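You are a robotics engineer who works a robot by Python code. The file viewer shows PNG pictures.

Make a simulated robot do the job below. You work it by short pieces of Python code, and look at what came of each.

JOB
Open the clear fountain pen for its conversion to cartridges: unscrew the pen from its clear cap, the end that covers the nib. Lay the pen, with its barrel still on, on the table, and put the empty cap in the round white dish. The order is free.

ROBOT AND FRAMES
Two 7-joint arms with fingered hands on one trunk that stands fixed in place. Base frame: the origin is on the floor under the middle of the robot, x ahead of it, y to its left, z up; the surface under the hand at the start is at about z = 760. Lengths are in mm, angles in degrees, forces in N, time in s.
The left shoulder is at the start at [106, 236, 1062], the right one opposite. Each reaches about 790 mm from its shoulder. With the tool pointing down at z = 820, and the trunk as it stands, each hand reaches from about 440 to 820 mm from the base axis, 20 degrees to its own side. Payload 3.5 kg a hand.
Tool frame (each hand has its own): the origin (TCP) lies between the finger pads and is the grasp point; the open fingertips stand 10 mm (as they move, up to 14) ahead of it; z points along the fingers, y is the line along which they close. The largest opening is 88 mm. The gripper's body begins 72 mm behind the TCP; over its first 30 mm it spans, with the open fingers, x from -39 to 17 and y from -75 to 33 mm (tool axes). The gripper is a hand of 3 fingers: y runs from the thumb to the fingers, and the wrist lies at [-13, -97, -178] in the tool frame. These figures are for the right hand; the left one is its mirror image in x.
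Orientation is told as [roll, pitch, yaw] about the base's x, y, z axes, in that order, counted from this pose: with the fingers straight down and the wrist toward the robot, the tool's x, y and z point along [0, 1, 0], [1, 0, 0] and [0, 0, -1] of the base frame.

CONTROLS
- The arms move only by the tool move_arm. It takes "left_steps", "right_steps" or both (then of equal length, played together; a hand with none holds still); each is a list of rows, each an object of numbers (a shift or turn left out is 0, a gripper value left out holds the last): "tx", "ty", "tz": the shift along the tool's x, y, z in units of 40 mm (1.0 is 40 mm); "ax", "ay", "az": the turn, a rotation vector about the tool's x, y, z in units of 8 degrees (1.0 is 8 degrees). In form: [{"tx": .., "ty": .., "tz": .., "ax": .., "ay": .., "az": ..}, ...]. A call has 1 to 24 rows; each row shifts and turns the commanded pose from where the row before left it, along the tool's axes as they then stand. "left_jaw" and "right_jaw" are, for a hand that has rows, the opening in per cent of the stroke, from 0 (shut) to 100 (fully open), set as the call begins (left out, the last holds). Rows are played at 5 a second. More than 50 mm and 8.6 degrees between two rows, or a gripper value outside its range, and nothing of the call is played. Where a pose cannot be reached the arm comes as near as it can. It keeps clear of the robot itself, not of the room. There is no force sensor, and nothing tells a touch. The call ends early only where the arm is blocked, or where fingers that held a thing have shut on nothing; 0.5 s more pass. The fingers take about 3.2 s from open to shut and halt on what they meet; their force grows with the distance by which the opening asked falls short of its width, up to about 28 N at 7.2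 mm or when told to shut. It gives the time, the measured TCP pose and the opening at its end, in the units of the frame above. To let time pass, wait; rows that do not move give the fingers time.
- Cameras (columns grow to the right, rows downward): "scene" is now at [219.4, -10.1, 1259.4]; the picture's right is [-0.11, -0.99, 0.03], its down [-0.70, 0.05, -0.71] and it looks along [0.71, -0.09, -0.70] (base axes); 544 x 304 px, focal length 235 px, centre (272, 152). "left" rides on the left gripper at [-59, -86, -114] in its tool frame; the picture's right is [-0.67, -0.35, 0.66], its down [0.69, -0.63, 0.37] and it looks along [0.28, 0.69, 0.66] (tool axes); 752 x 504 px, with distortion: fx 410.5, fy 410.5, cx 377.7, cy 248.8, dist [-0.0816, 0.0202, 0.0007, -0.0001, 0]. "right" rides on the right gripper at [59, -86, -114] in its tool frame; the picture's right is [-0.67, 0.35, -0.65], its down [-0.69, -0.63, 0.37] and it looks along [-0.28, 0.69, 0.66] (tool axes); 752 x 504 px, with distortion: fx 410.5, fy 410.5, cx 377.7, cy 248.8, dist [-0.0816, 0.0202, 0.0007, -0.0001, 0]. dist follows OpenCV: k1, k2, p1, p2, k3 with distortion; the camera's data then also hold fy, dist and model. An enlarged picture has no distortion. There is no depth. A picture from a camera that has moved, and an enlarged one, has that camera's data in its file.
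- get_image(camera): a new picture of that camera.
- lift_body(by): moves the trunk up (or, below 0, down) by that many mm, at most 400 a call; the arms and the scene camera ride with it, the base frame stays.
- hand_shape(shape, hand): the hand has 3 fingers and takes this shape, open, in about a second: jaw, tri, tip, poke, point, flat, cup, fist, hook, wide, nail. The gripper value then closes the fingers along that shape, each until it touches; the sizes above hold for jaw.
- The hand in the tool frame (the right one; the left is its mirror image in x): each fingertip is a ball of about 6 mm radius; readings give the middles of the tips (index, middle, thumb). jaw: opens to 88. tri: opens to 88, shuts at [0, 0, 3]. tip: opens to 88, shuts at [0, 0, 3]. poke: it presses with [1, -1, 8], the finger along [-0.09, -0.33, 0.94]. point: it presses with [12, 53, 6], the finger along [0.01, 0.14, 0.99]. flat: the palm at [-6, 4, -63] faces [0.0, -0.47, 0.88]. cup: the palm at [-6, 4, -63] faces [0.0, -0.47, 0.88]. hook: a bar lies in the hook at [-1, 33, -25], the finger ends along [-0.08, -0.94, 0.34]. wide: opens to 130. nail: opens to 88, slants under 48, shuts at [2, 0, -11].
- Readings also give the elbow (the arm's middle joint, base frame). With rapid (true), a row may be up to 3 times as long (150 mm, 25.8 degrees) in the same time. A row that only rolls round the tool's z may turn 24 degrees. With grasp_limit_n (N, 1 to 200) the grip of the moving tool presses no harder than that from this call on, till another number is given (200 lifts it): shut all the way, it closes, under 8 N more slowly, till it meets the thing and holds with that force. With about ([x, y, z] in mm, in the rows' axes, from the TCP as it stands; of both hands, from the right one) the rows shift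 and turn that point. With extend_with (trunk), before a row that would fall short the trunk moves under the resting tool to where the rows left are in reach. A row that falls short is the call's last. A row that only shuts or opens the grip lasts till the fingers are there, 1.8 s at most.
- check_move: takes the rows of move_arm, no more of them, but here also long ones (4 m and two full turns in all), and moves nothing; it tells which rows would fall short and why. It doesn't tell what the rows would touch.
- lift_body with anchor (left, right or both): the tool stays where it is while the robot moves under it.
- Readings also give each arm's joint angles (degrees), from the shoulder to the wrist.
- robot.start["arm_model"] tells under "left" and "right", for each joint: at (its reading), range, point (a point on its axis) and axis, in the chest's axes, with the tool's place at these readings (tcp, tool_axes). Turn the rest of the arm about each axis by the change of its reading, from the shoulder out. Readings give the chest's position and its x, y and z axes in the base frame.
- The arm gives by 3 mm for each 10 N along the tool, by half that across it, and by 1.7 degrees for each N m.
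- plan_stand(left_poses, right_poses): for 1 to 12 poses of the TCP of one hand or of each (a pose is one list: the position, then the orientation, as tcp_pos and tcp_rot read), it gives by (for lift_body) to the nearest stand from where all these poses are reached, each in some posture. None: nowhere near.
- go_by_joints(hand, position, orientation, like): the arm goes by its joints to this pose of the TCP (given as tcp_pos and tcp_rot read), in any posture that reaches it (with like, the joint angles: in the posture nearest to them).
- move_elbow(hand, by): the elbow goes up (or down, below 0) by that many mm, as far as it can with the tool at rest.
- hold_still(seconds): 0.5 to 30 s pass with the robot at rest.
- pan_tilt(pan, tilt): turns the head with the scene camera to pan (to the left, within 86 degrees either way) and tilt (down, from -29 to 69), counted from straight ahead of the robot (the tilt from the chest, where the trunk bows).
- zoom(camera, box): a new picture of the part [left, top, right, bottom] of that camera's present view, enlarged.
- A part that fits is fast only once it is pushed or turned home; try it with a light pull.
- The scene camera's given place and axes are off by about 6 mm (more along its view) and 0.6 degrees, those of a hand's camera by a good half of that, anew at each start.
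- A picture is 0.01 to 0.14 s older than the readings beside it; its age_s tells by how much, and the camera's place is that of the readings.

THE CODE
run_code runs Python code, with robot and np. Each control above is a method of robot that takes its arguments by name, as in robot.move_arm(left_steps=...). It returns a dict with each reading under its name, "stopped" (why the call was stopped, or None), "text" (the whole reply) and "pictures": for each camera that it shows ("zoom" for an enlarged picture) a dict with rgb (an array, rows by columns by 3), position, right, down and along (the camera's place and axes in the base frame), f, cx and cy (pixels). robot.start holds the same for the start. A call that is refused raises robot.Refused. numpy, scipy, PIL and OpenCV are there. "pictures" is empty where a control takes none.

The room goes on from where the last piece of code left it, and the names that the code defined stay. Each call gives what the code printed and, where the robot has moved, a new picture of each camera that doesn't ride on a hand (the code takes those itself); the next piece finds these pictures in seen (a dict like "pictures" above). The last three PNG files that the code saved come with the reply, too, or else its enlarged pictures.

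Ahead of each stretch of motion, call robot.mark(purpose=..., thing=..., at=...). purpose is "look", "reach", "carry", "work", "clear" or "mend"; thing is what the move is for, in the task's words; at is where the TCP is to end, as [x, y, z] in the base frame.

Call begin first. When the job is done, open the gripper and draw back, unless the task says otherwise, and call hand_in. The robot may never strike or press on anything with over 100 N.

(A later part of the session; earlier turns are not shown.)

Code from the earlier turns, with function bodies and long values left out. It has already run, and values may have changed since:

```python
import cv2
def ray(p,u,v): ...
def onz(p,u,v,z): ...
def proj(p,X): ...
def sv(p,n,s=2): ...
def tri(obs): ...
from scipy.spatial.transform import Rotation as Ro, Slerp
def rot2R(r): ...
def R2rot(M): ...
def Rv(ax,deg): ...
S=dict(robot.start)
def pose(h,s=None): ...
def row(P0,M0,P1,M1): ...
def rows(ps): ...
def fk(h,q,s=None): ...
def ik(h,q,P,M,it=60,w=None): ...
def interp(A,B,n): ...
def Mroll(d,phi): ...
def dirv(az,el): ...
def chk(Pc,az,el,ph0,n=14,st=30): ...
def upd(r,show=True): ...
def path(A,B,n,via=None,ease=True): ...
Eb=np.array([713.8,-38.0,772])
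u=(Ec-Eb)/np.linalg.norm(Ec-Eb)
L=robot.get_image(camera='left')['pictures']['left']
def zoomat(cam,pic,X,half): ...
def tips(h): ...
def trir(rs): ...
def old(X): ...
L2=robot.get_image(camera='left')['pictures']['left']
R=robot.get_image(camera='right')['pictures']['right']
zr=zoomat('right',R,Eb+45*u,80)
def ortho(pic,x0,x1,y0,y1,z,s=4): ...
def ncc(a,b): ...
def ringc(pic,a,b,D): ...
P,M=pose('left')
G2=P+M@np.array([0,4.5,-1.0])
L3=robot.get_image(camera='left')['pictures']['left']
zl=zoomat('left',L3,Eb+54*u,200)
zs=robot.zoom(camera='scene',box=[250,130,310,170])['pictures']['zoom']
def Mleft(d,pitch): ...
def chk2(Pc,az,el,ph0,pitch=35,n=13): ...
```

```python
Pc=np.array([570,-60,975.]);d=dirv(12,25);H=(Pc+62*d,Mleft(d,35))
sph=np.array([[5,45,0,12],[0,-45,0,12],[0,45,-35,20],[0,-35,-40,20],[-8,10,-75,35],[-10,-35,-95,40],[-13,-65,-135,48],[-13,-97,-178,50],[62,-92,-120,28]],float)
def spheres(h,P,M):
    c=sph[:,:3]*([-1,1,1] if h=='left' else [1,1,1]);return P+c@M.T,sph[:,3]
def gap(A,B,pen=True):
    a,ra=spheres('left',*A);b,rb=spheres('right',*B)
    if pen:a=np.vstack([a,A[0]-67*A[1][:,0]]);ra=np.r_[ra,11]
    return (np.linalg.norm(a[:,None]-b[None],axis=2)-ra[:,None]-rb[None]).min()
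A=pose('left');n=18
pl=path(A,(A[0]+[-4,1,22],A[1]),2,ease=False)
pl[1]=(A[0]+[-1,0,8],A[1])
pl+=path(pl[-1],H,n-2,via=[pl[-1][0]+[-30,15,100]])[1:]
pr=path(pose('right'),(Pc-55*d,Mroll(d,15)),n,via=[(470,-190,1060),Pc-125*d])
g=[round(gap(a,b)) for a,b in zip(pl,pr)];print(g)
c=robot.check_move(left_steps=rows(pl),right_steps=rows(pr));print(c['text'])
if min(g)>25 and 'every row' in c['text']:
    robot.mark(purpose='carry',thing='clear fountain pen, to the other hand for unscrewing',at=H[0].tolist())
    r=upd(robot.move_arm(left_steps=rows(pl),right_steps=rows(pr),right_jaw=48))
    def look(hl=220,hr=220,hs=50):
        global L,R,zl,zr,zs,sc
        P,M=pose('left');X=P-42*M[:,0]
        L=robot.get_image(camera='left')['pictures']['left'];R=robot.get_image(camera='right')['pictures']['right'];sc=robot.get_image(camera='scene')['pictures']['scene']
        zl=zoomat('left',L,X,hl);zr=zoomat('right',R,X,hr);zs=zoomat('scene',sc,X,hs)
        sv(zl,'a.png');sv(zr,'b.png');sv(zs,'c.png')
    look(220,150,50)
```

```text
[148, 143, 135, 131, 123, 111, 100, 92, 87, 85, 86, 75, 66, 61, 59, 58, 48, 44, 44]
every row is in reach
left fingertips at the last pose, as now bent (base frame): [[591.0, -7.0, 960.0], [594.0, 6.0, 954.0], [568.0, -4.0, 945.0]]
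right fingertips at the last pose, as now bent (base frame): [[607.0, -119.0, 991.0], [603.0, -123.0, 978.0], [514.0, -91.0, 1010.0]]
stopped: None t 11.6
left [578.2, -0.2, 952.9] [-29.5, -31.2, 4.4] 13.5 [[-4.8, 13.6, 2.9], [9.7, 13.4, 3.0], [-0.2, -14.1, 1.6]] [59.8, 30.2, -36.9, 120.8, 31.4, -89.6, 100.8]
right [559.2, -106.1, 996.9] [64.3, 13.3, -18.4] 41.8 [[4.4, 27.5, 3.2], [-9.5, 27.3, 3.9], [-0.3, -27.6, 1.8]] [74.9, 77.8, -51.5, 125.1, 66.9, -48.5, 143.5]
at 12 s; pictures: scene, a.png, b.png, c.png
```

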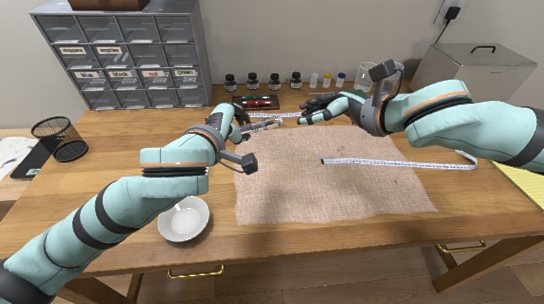

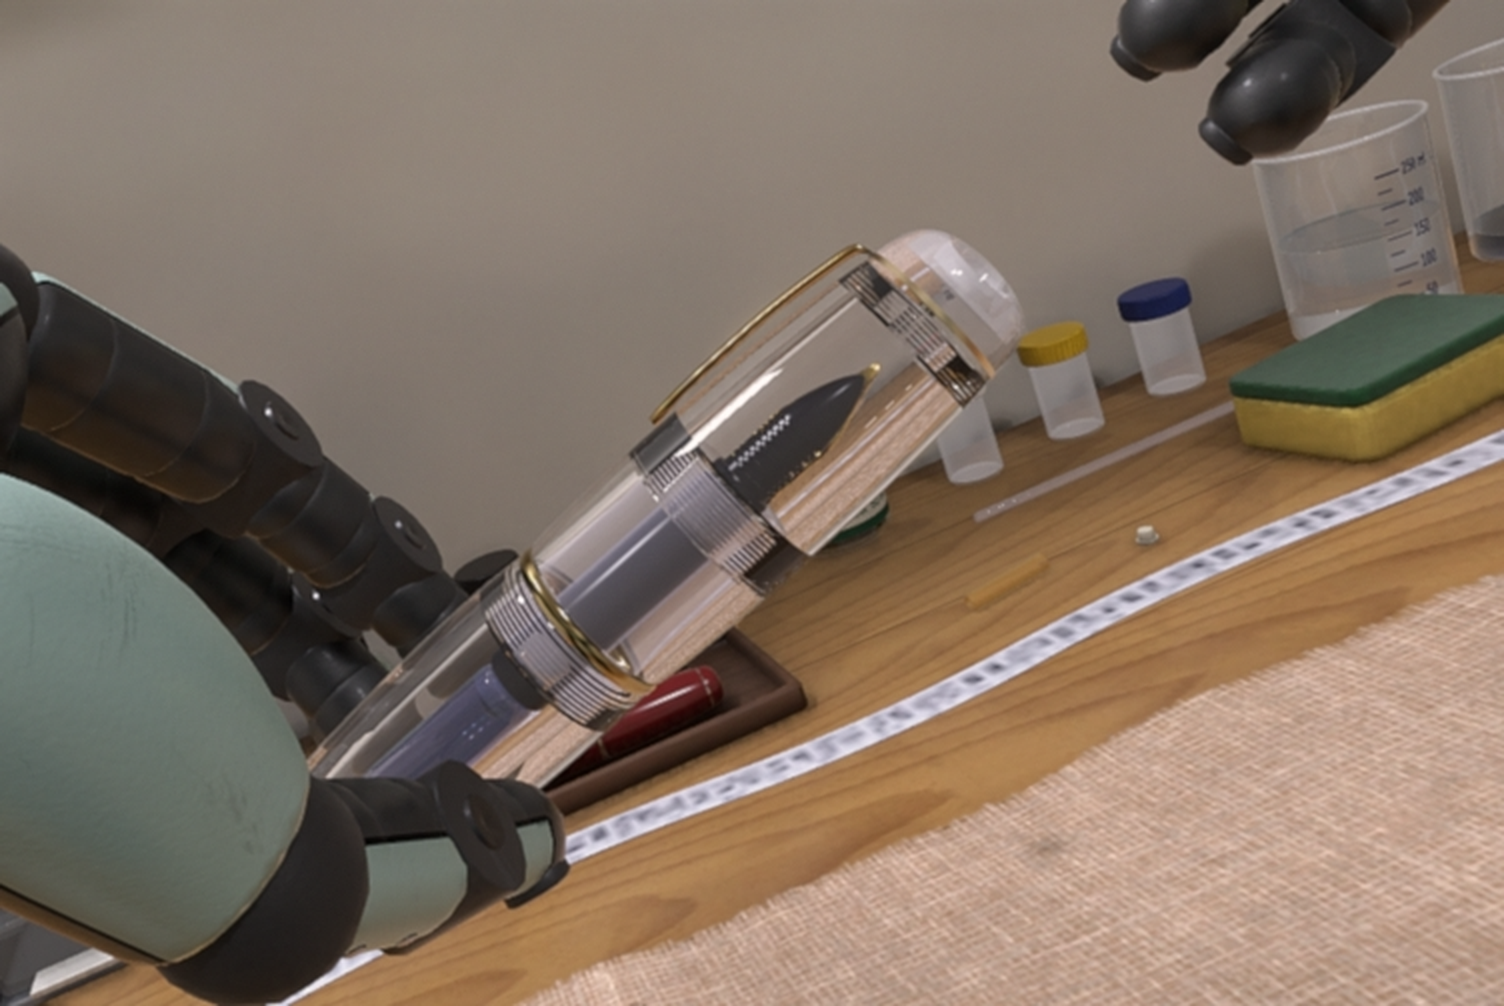

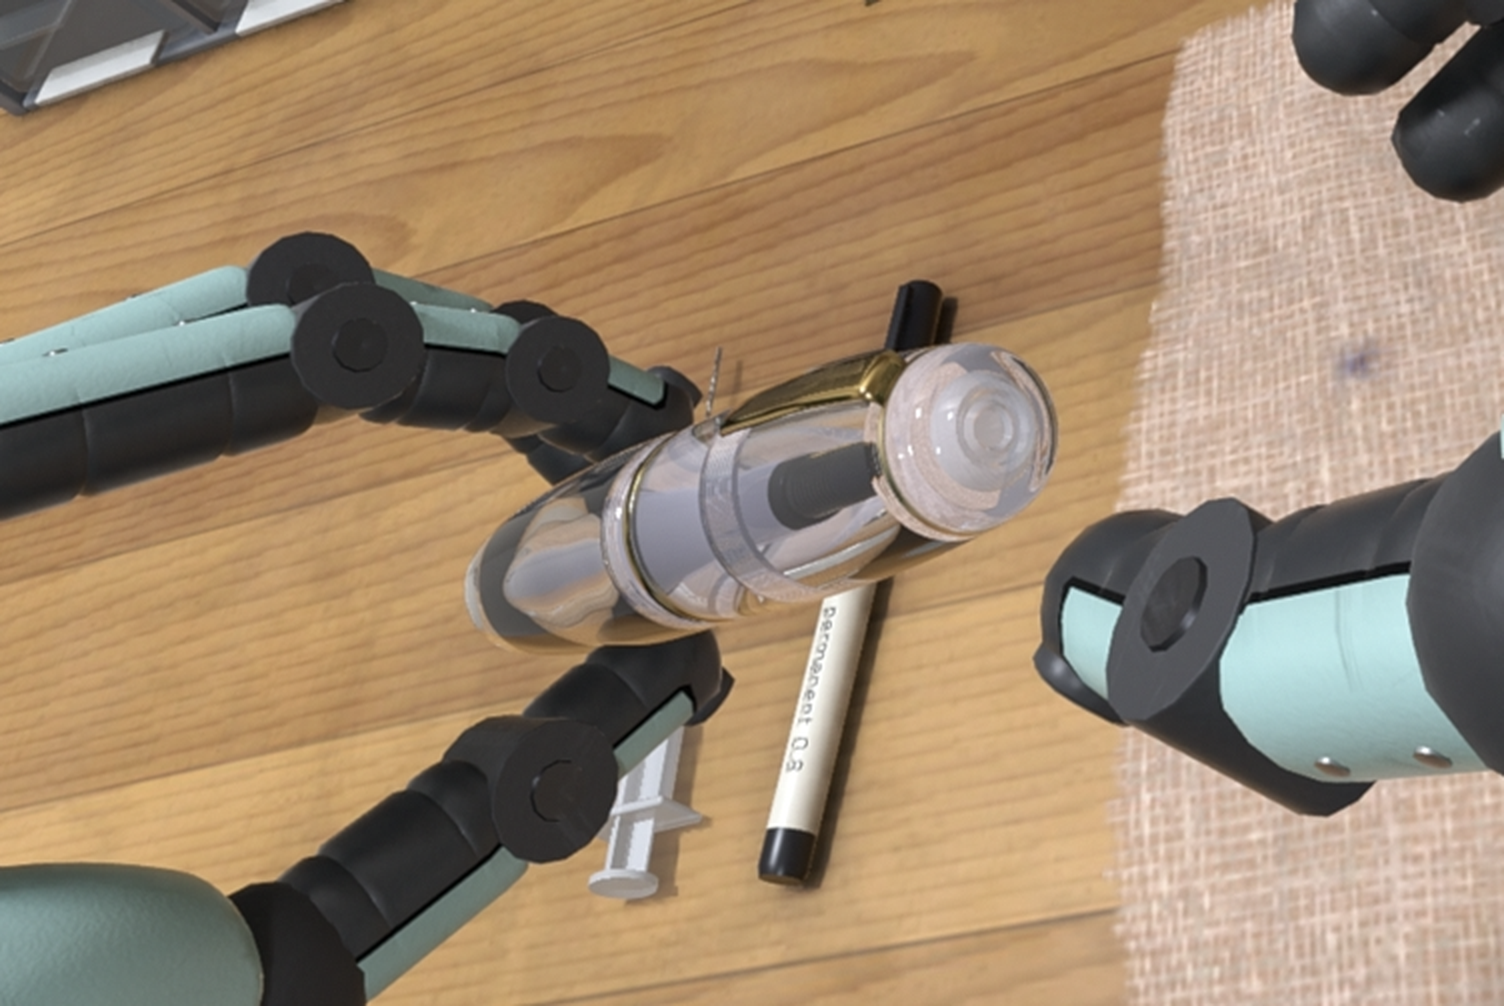

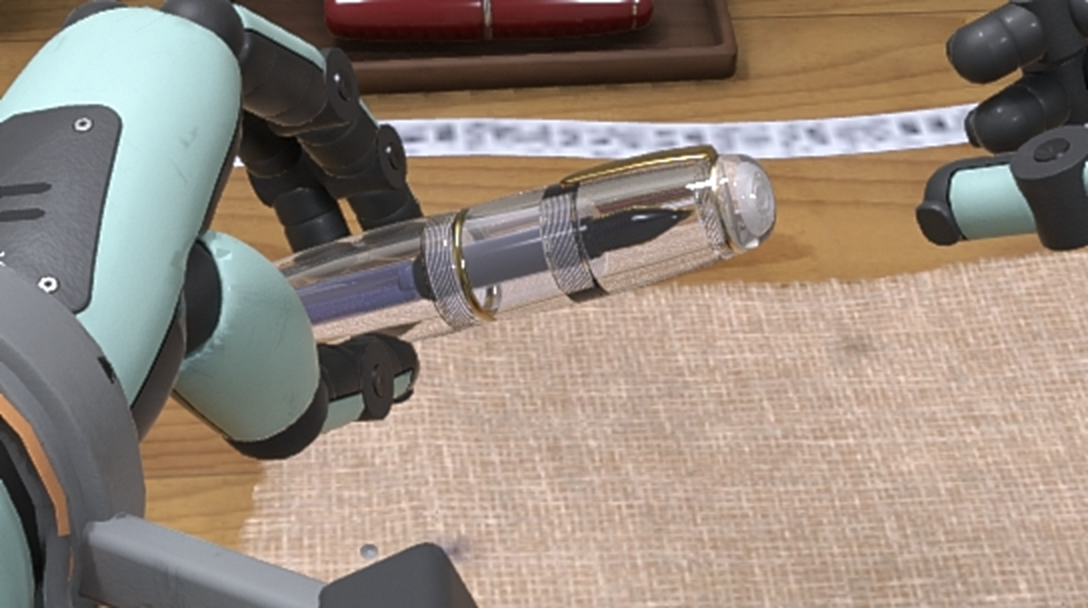

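```python
def mid(pic,a,b):
    o,d1=ray(pic,a[0]/2,a[1]/2);o,d2=ray(pic,b[0]/2,b[1]/2);dm=(d1+d2)/np.linalg.norm(d1+d2);return o,dm,1
for nm,pic in(('zl',zl),('zr',zr),('zs',zs)):
    print(nm,'L',[(proj(pic,t)*2).round() for t in tips('left')],'R',[(proj(pic,t)*2).round() for t in tips('right')])
ring=trir([mid(zl,(526,553),(655,688)),(*ray(zr,712/2,524/2),1)])
top=trir([mid(zl,(872,252),(993,378)),(*ray(zr,958/2,444/2),1)])
end=trir([(*ray(zl,975/2,262/2),1),(*ray(zr,994/2,428/2),1)])
for nm,X in(('ring',ring),('top',top),('end',end)):
    print(nm,X,[pose(h)[1].T@(X[0]-pose(h)[0]) for h in('left','right')],proj(zs,X[0])*2)
ax=ring[0]-top[0];print(np.linalg.norm(ax));ax/=np.linalg.norm(ax);print(ax,d,[pose(h)[1].T@ax for h in('left','right')])
sv(L,'a.png');sv(R,'b.png')
```

```text
zl L [array([457., 655.]), array([379., 732.]), array([515., 860.])] R [array([1206.,   39.]), array([1294.,  129.]), array([1492.,  -93.])]
zr L [array([627., 418.]), array([579., 444.]), array([648., 669.])] R [array([1346.,   37.]), array([1444.,  144.]), array([1127.,  612.])]
zs L [array([360., 289.]), array([293., 309.]), array([352., 436.])] R [array([944., 129.]), array([964., 200.]), array([925., 278.])]
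ring (array([573.83, -20.83, 962.23]), [1.6, 1.6]) [array([-23.05,  -0.25,   0.34]), array([ 3.98, -4.71, 93.  ])] [450.69 332.01]
top (array([565.32, -63.46, 980.57]), [2.0, 2.0]) [array([-70.21,  -0.8 ,   2.  ]), array([ 2.48, -3.68, 45.85])] [695.32 270.89]
end (array([564.38, -68.96, 983.74]), [2.4, 2.4]) [array([-76.6 ,  -0.32,   1.69]), array([ 3.04, -3.59, 39.46])] [728.19 258.49]
47.185499784063595
[ 0.18  0.9  -0.39] [ 0.19  0.89 -0.42] [array([ 1.  ,  0.01, -0.04]), array([ 0.03, -0.02,  1.  ])]
at 12 s; pictures: a.png, b.png
```

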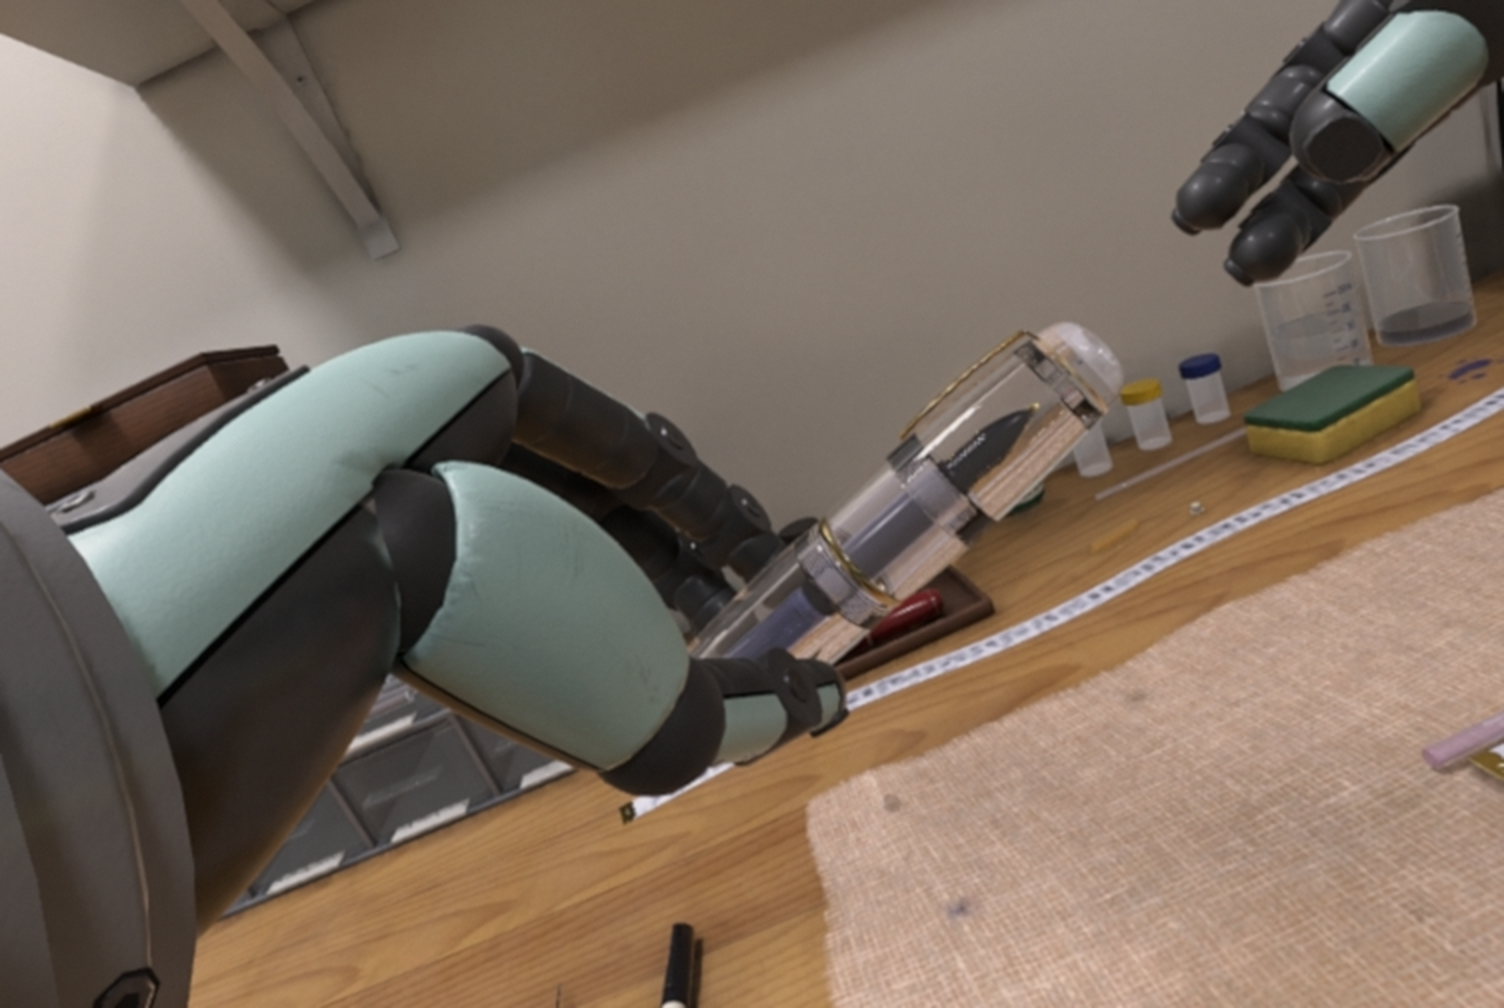

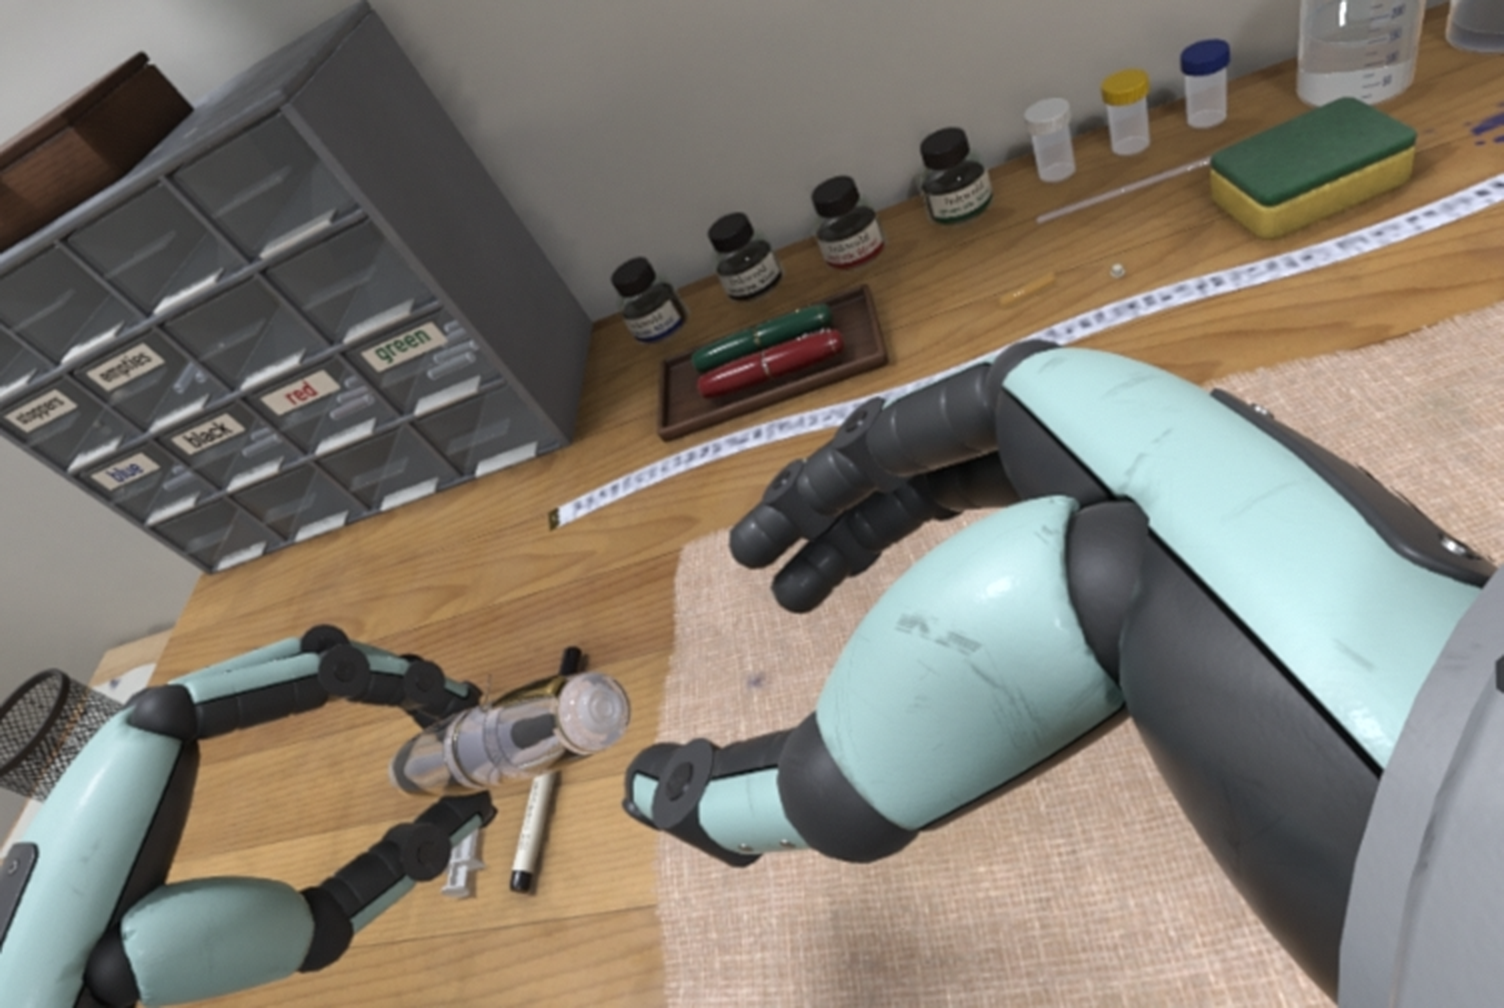

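```python
def sh(a,o):return (a[0]+o[0],a[1]+o[1])
os_=(-32,77)
ring=trir([mid(zl,sh((526,553),(6,28)),sh((655,688),(6,28))),(*ray(zr,(712-12)/2,(524-2)/2),1),mid(zs,sh((463,210),os_),sh((490,321),os_))])
top=trir([mid(zl,sh((872,252),(20,27)),sh((993,378),(20,27))),(*ray(zr,(958-8)/2,444/2),1),mid(zs,sh((720,154),os_),sh((745,252),os_))])
end=trir([(*ray(zl,(975+22)/2,(262+27)/2),1),(*ray(zr,(994-8)/2,428/2),1),(*ray(zs,(762-32)/2,(195+77)/2),1)])
for nm,X in(('ring',ring),('top',top),('end',end)):
    print(nm,X,[pose(h)[1].T@(X[0]-pose(h)[0]) for h in('left','right')])
ax=ring[0]-top[0];print(np.linalg.norm(ax));ax/=np.linalg.norm(ax);print(ax,d,[pose(h)[1].T@ax for h in('left','right')])
clip=trir([(*ray(zl,(858+20)/2,(247+27)/2),1),(*ray(zr,(875-8)/2,375/2),1),(*ray(zs,(711-32)/2,(150+77)/2),1)])
v=pose('right')[1].T@(clip[0]-top[0]);print(clip,v,np.degrees(np.arctan2(v[0],v[1])))
```

```text
ring (array([574.12, -19.46, 960.1 ]), [0.2, 0.3, 0.5]) [array([-20.89,  -1.01,   1.45]), array([ 2.69, -4.37, 95.17])]
top (array([565.03, -63.65, 978.82]), [0.7, 0.2, 0.8]) [array([-69.69,  -1.97,   3.24]), array([ 0.78, -3.5 , 46.37])]
end (array([563.95, -68.94, 981.71]), [0.9, 0.2, 0.6]) [array([-75.81,  -1.74,   2.98]), array([ 1.13, -3.53, 40.25])]
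48.83951569291262
[ 0.19  0.9  -0.38] [ 0.19  0.89 -0.42] [array([ 1.  ,  0.02, -0.04]), array([ 0.04, -0.02,  1.  ])]
(array([568.69, -59.97, 987.57]), [0.6, 0.3, 0.8]) [10.16  0.23  0.26] 88.7014931133604
at 12 s; pictures: none, as the robot has not moved
```

```python
P,M=pose('right');a=np.array([.035,-.02,1]);a/=np.linalg.norm(a)
Mc=M@Ro.from_rotvec(np.cross([0,0,1],a)).as_matrix();T=P+M@np.array([3.2,-4.1,56.4])
robot.mark(purpose='reach',thing='clear cap of the pen',at=T.tolist())
r=upd(robot.move_arm(right_steps=rows(path((P,M),(T,Mc),7,via=[T-35*Mc[:,2]])),right_jaw=40))
look(230,150,45)
for nm,pic in(('zl',zl),('zr',zr),('zs',zs)):
    print(nm,'R',[(proj(pic,t)*2).round() for t in tips('right')])
print(T)
```

```text
stopped: None t 13.3
left [578.2, -0.0, 952.9] [-29.5, -31.2, 4.4] 13.5 [[-4.8, 13.6, 2.9], [9.7, 13.4, 3.0], [-0.2, -14.1, 1.6]] [59.8, 30.2, -36.9, 120.8, 31.4, -89.6, 100.8]
right [566.5, -54.8, 977.9] [66.5, 14.1, -17.3] 35.2 [[5.7, 23.1, 3.1], [-7.7, 24.4, 3.7], [0.8, -23.6, 2.1]] [74.4, 65.9, -52.4, 122.3, 58.5, -53.9, 150.5]
zl R [array([804., 367.]), array([874., 449.]), array([862., 399.])]
zr R [array([943., 195.]), array([1049.,  291.]), array([756., 702.])]
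zs R [array([654., 194.]), array([679., 265.]), array([614., 341.])]
[567.18 -53.73 976.85]
at 13 s; pictures: scene, a.png, b.png, c.png
```

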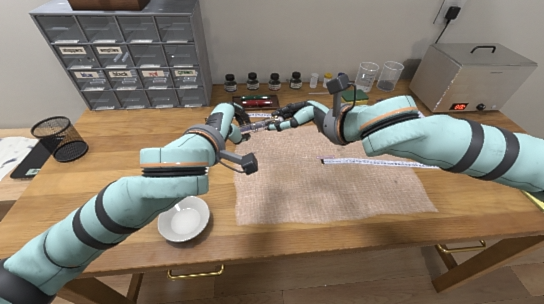

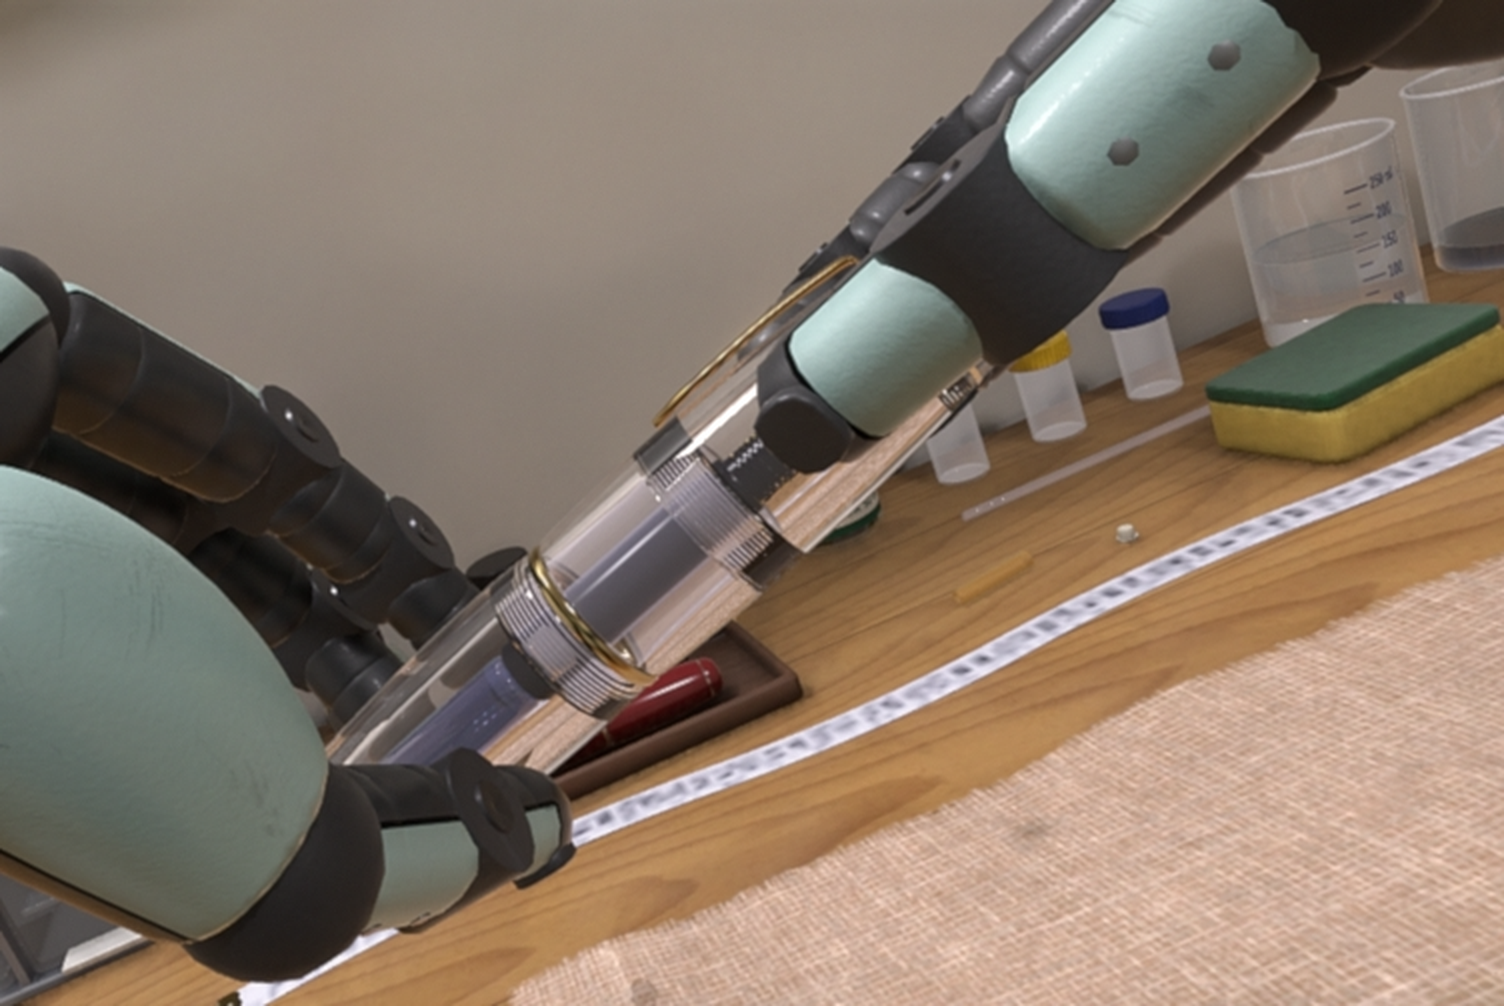

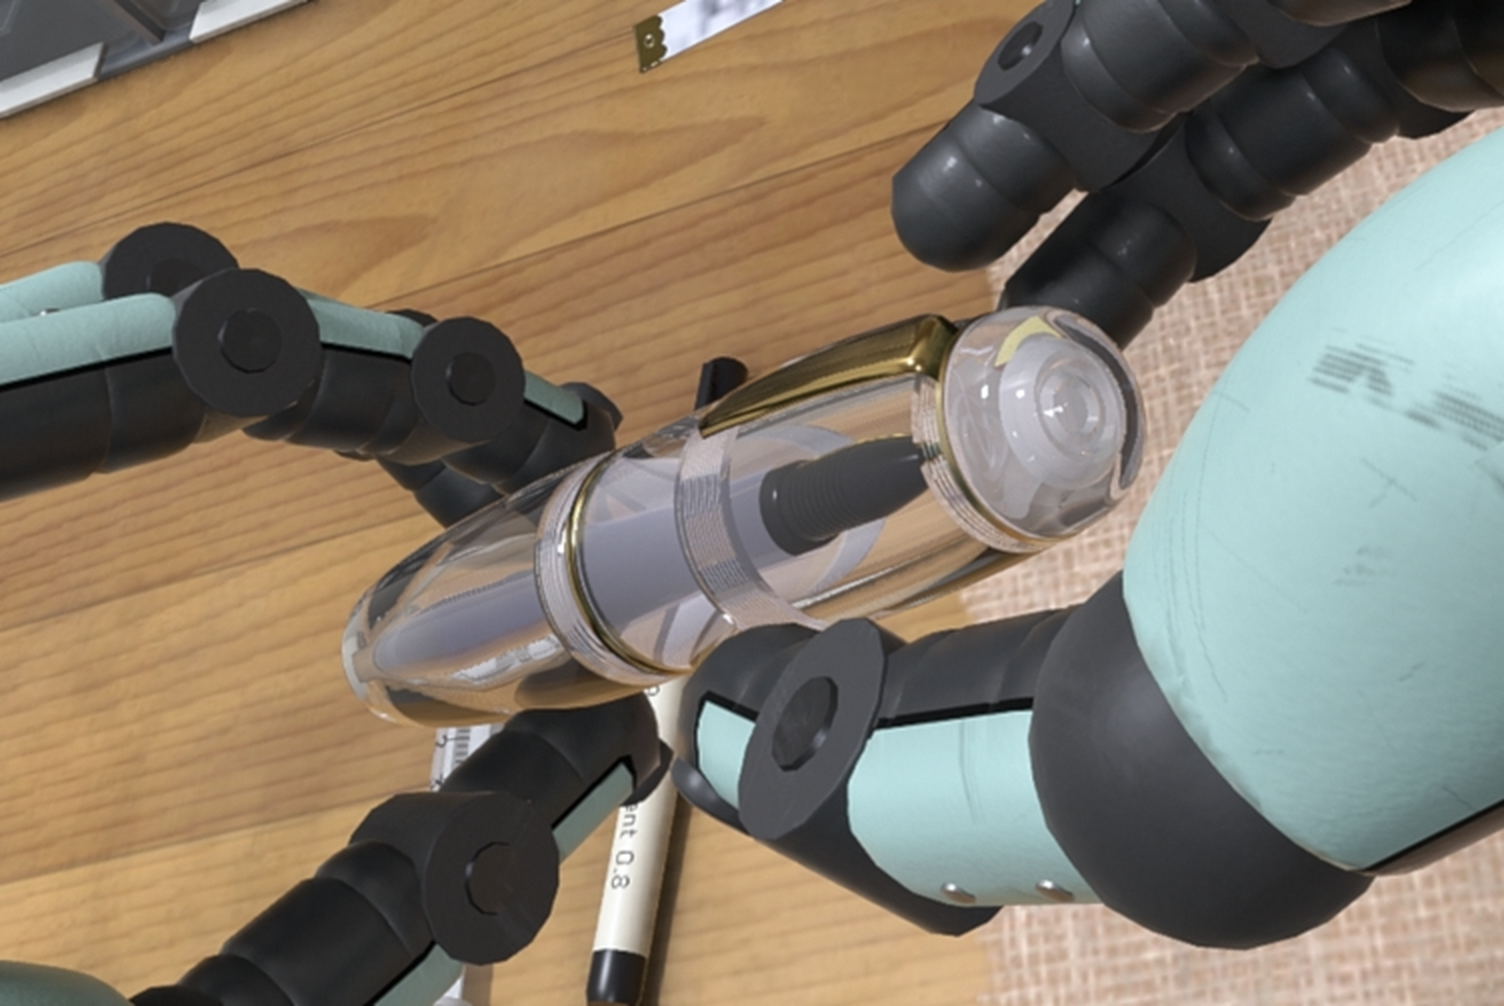

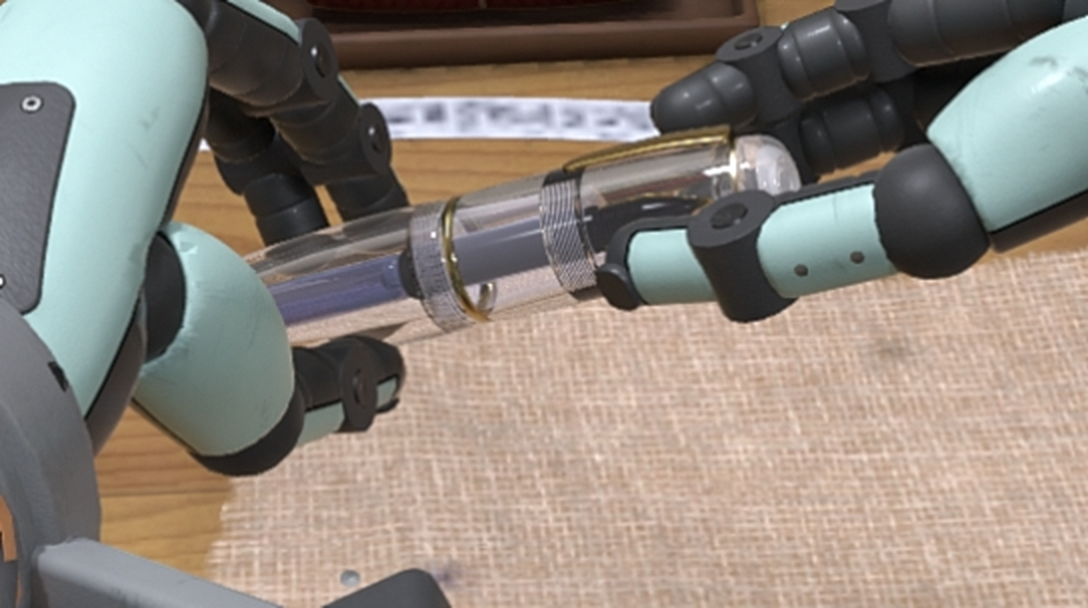

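```python
P,M=pose('right')
print([M.T@(X[0]-P) for X in(ring,top,end)],[proj(zr,X[0])*2 for X in(ring,top,end)])
e=M.T@(T-P);print(e)
r=upd(robot.move_arm(right_steps=[dict(tx=e[0]/40,ty=e[1]/40,tz=e[2]/40)]+[{}]*4,right_jaw=0))
look(230,150,45)
```

```text
[array([-2.2 ,  1.2 , 40.22]), array([-2.45,  0.97, -8.62]), array([ -1.9 ,   0.79, -14.72])] [array([648.29, 552.23]), array([1013.63,  420.68]), array([1064.95,  396.36])]
[-0.37  0.58  1.49]
stopped: None t 14.7
left [578.2, -0.1, 952.8] [-29.5, -31.2, 4.4] 13.5 [[-4.8, 13.6, 2.9], [9.7, 13.4, 3.0], [-1.4, -14.2, 2.3]] [59.8, 30.2, -36.9, 120.8, 31.4, -89.6, 100.8]
right [568.6, -54.4, 976.9] [66.6, 14.1, -17.3] 15.3 [[5.1, 11.9, 2.7], [-8.8, 12.8, 3.3], [0.2, -12.0, 1.9]] [74.3, 65.7, -52.5, 122.0, 58.2, -53.7, 150.4]
at 15 s; pictures: scene, a.png, b.png, c.png
```

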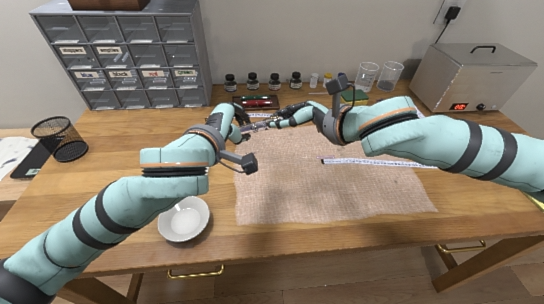

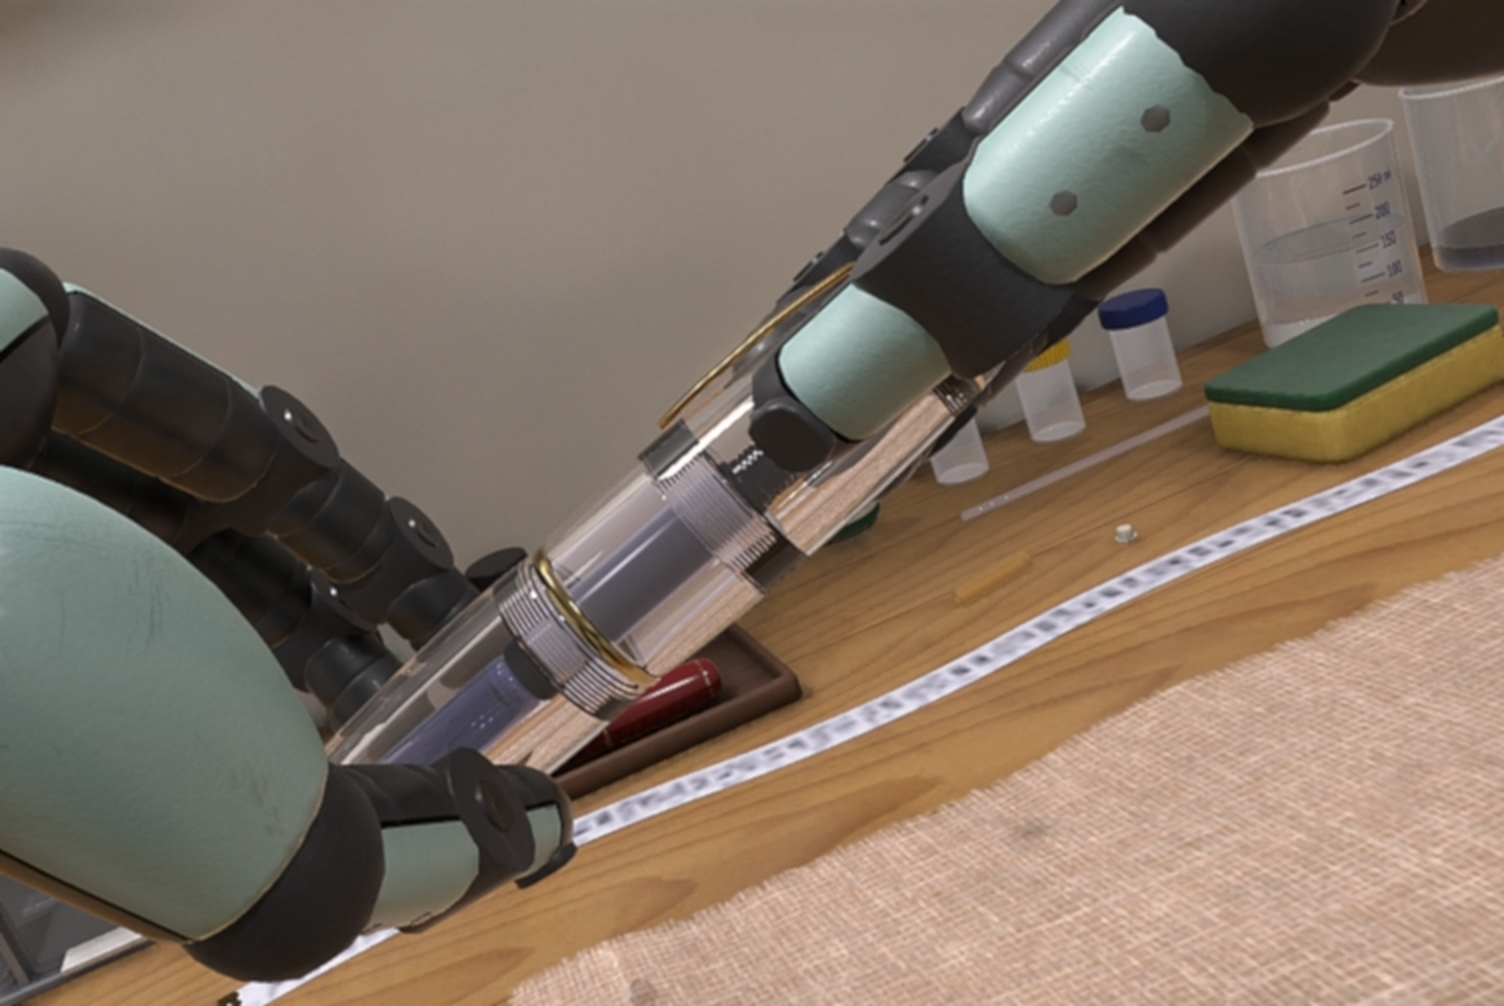

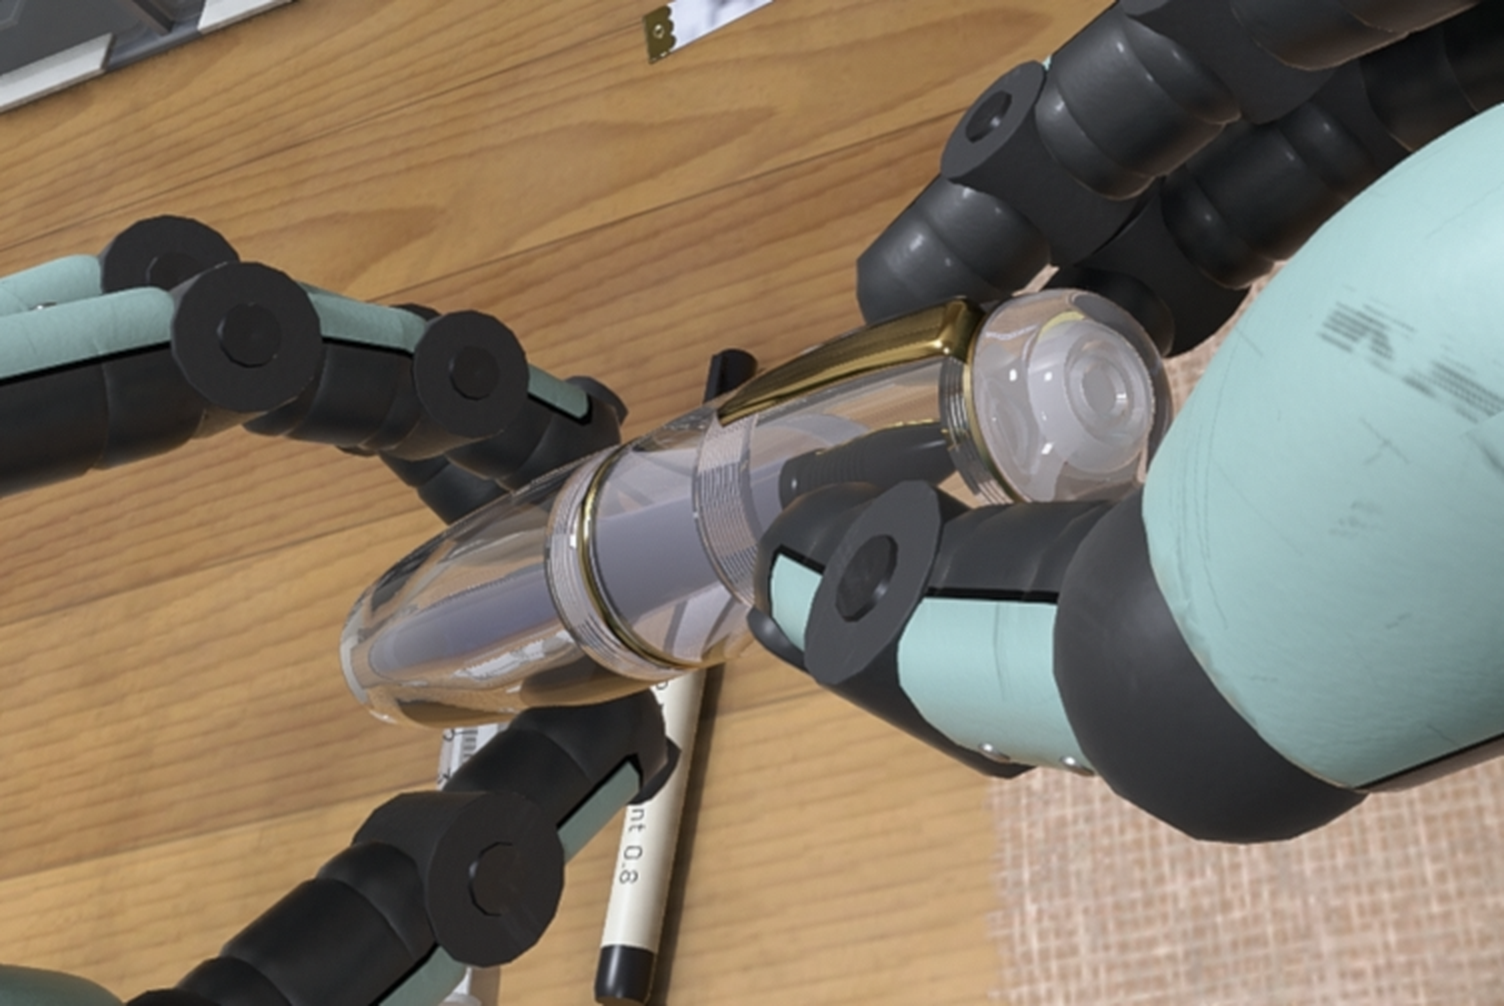

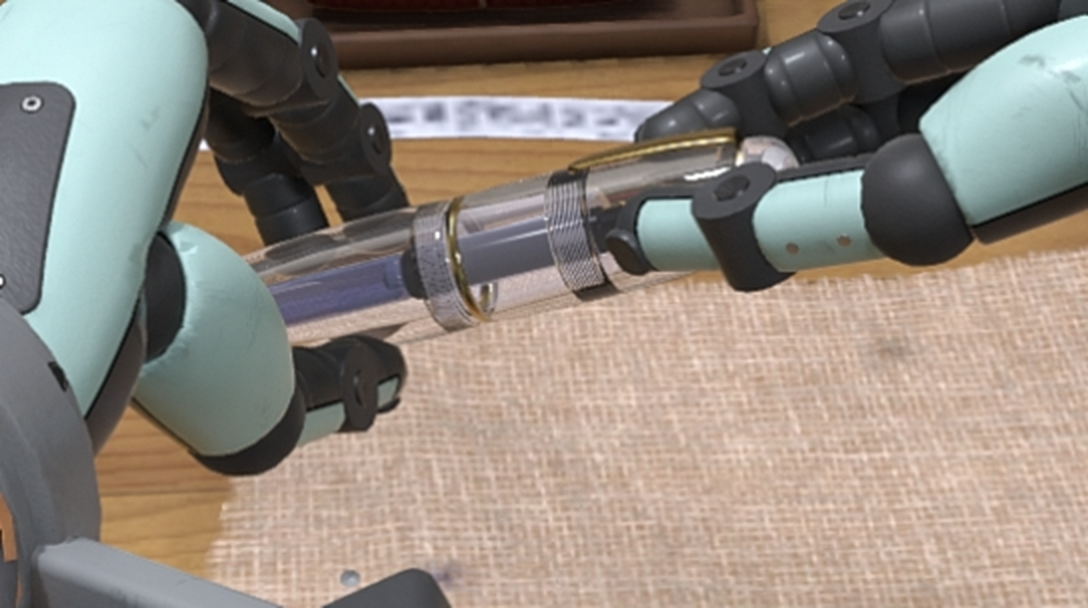

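```python
C0=pose('right');q_start=S['right_joint angles']
print([round(gap(pose('left'),(C0[0],C0[1]@Rv([0,0,1],-a)),False)) for a in range(0,361,30)])
print(robot.check_move(right_steps=[dict(az=-20/8)]*21)['text'])
robot.mark(purpose='work',thing='clear cap, unscrewing it from the pen',at=C0[0].tolist())
r=upd(robot.move_arm(right_steps=[dict(az=-.5)]+[dict(az=-1.0,tz=-0.05/40)]*12,about=[-1.8,0,0]))
print(S['right_elbow'])
look(230,150,45)
```

```text
[30, 33, 33, 31, 30, 33, 30, 34, 32, 31, 31, 32, 30]
every row is in reach
right fingertips at the last pose, as now bent (base frame): [[575.0, -48.0, 988.0], [584.0, -53.0, 979.0], [560.0, -54.0, 969.0]]
stopped: stopped in row 7 (right hand): the held thing left the tool; the commanded pose is now the measured one t 16.4
left [578.3, -0.2, 952.7] [-29.5, -31.2, 4.4] 12.8 [[-5.0, 10.8, 2.2], [9.1, 12.3, 3.4], [3.8, -15.8, 2.3]] [59.7, 30.2, -37.0, 120.7, 31.3, -89.4, 100.7]
right [567.4, -52.7, 978.4] [63.0, -31.5, 3.5] 0.0 [[5.5, 7.2, 4.5], [-9.3, 4.3, 3.8], [1.2, -2.9, 2.2]] [57.9, 62.3, -45.0, 116.3, 11.9, -14.6, 118.0]
[288.7, -458.9, 972.2]
at 17 s; pictures: scene, a.png, b.png, c.png
```

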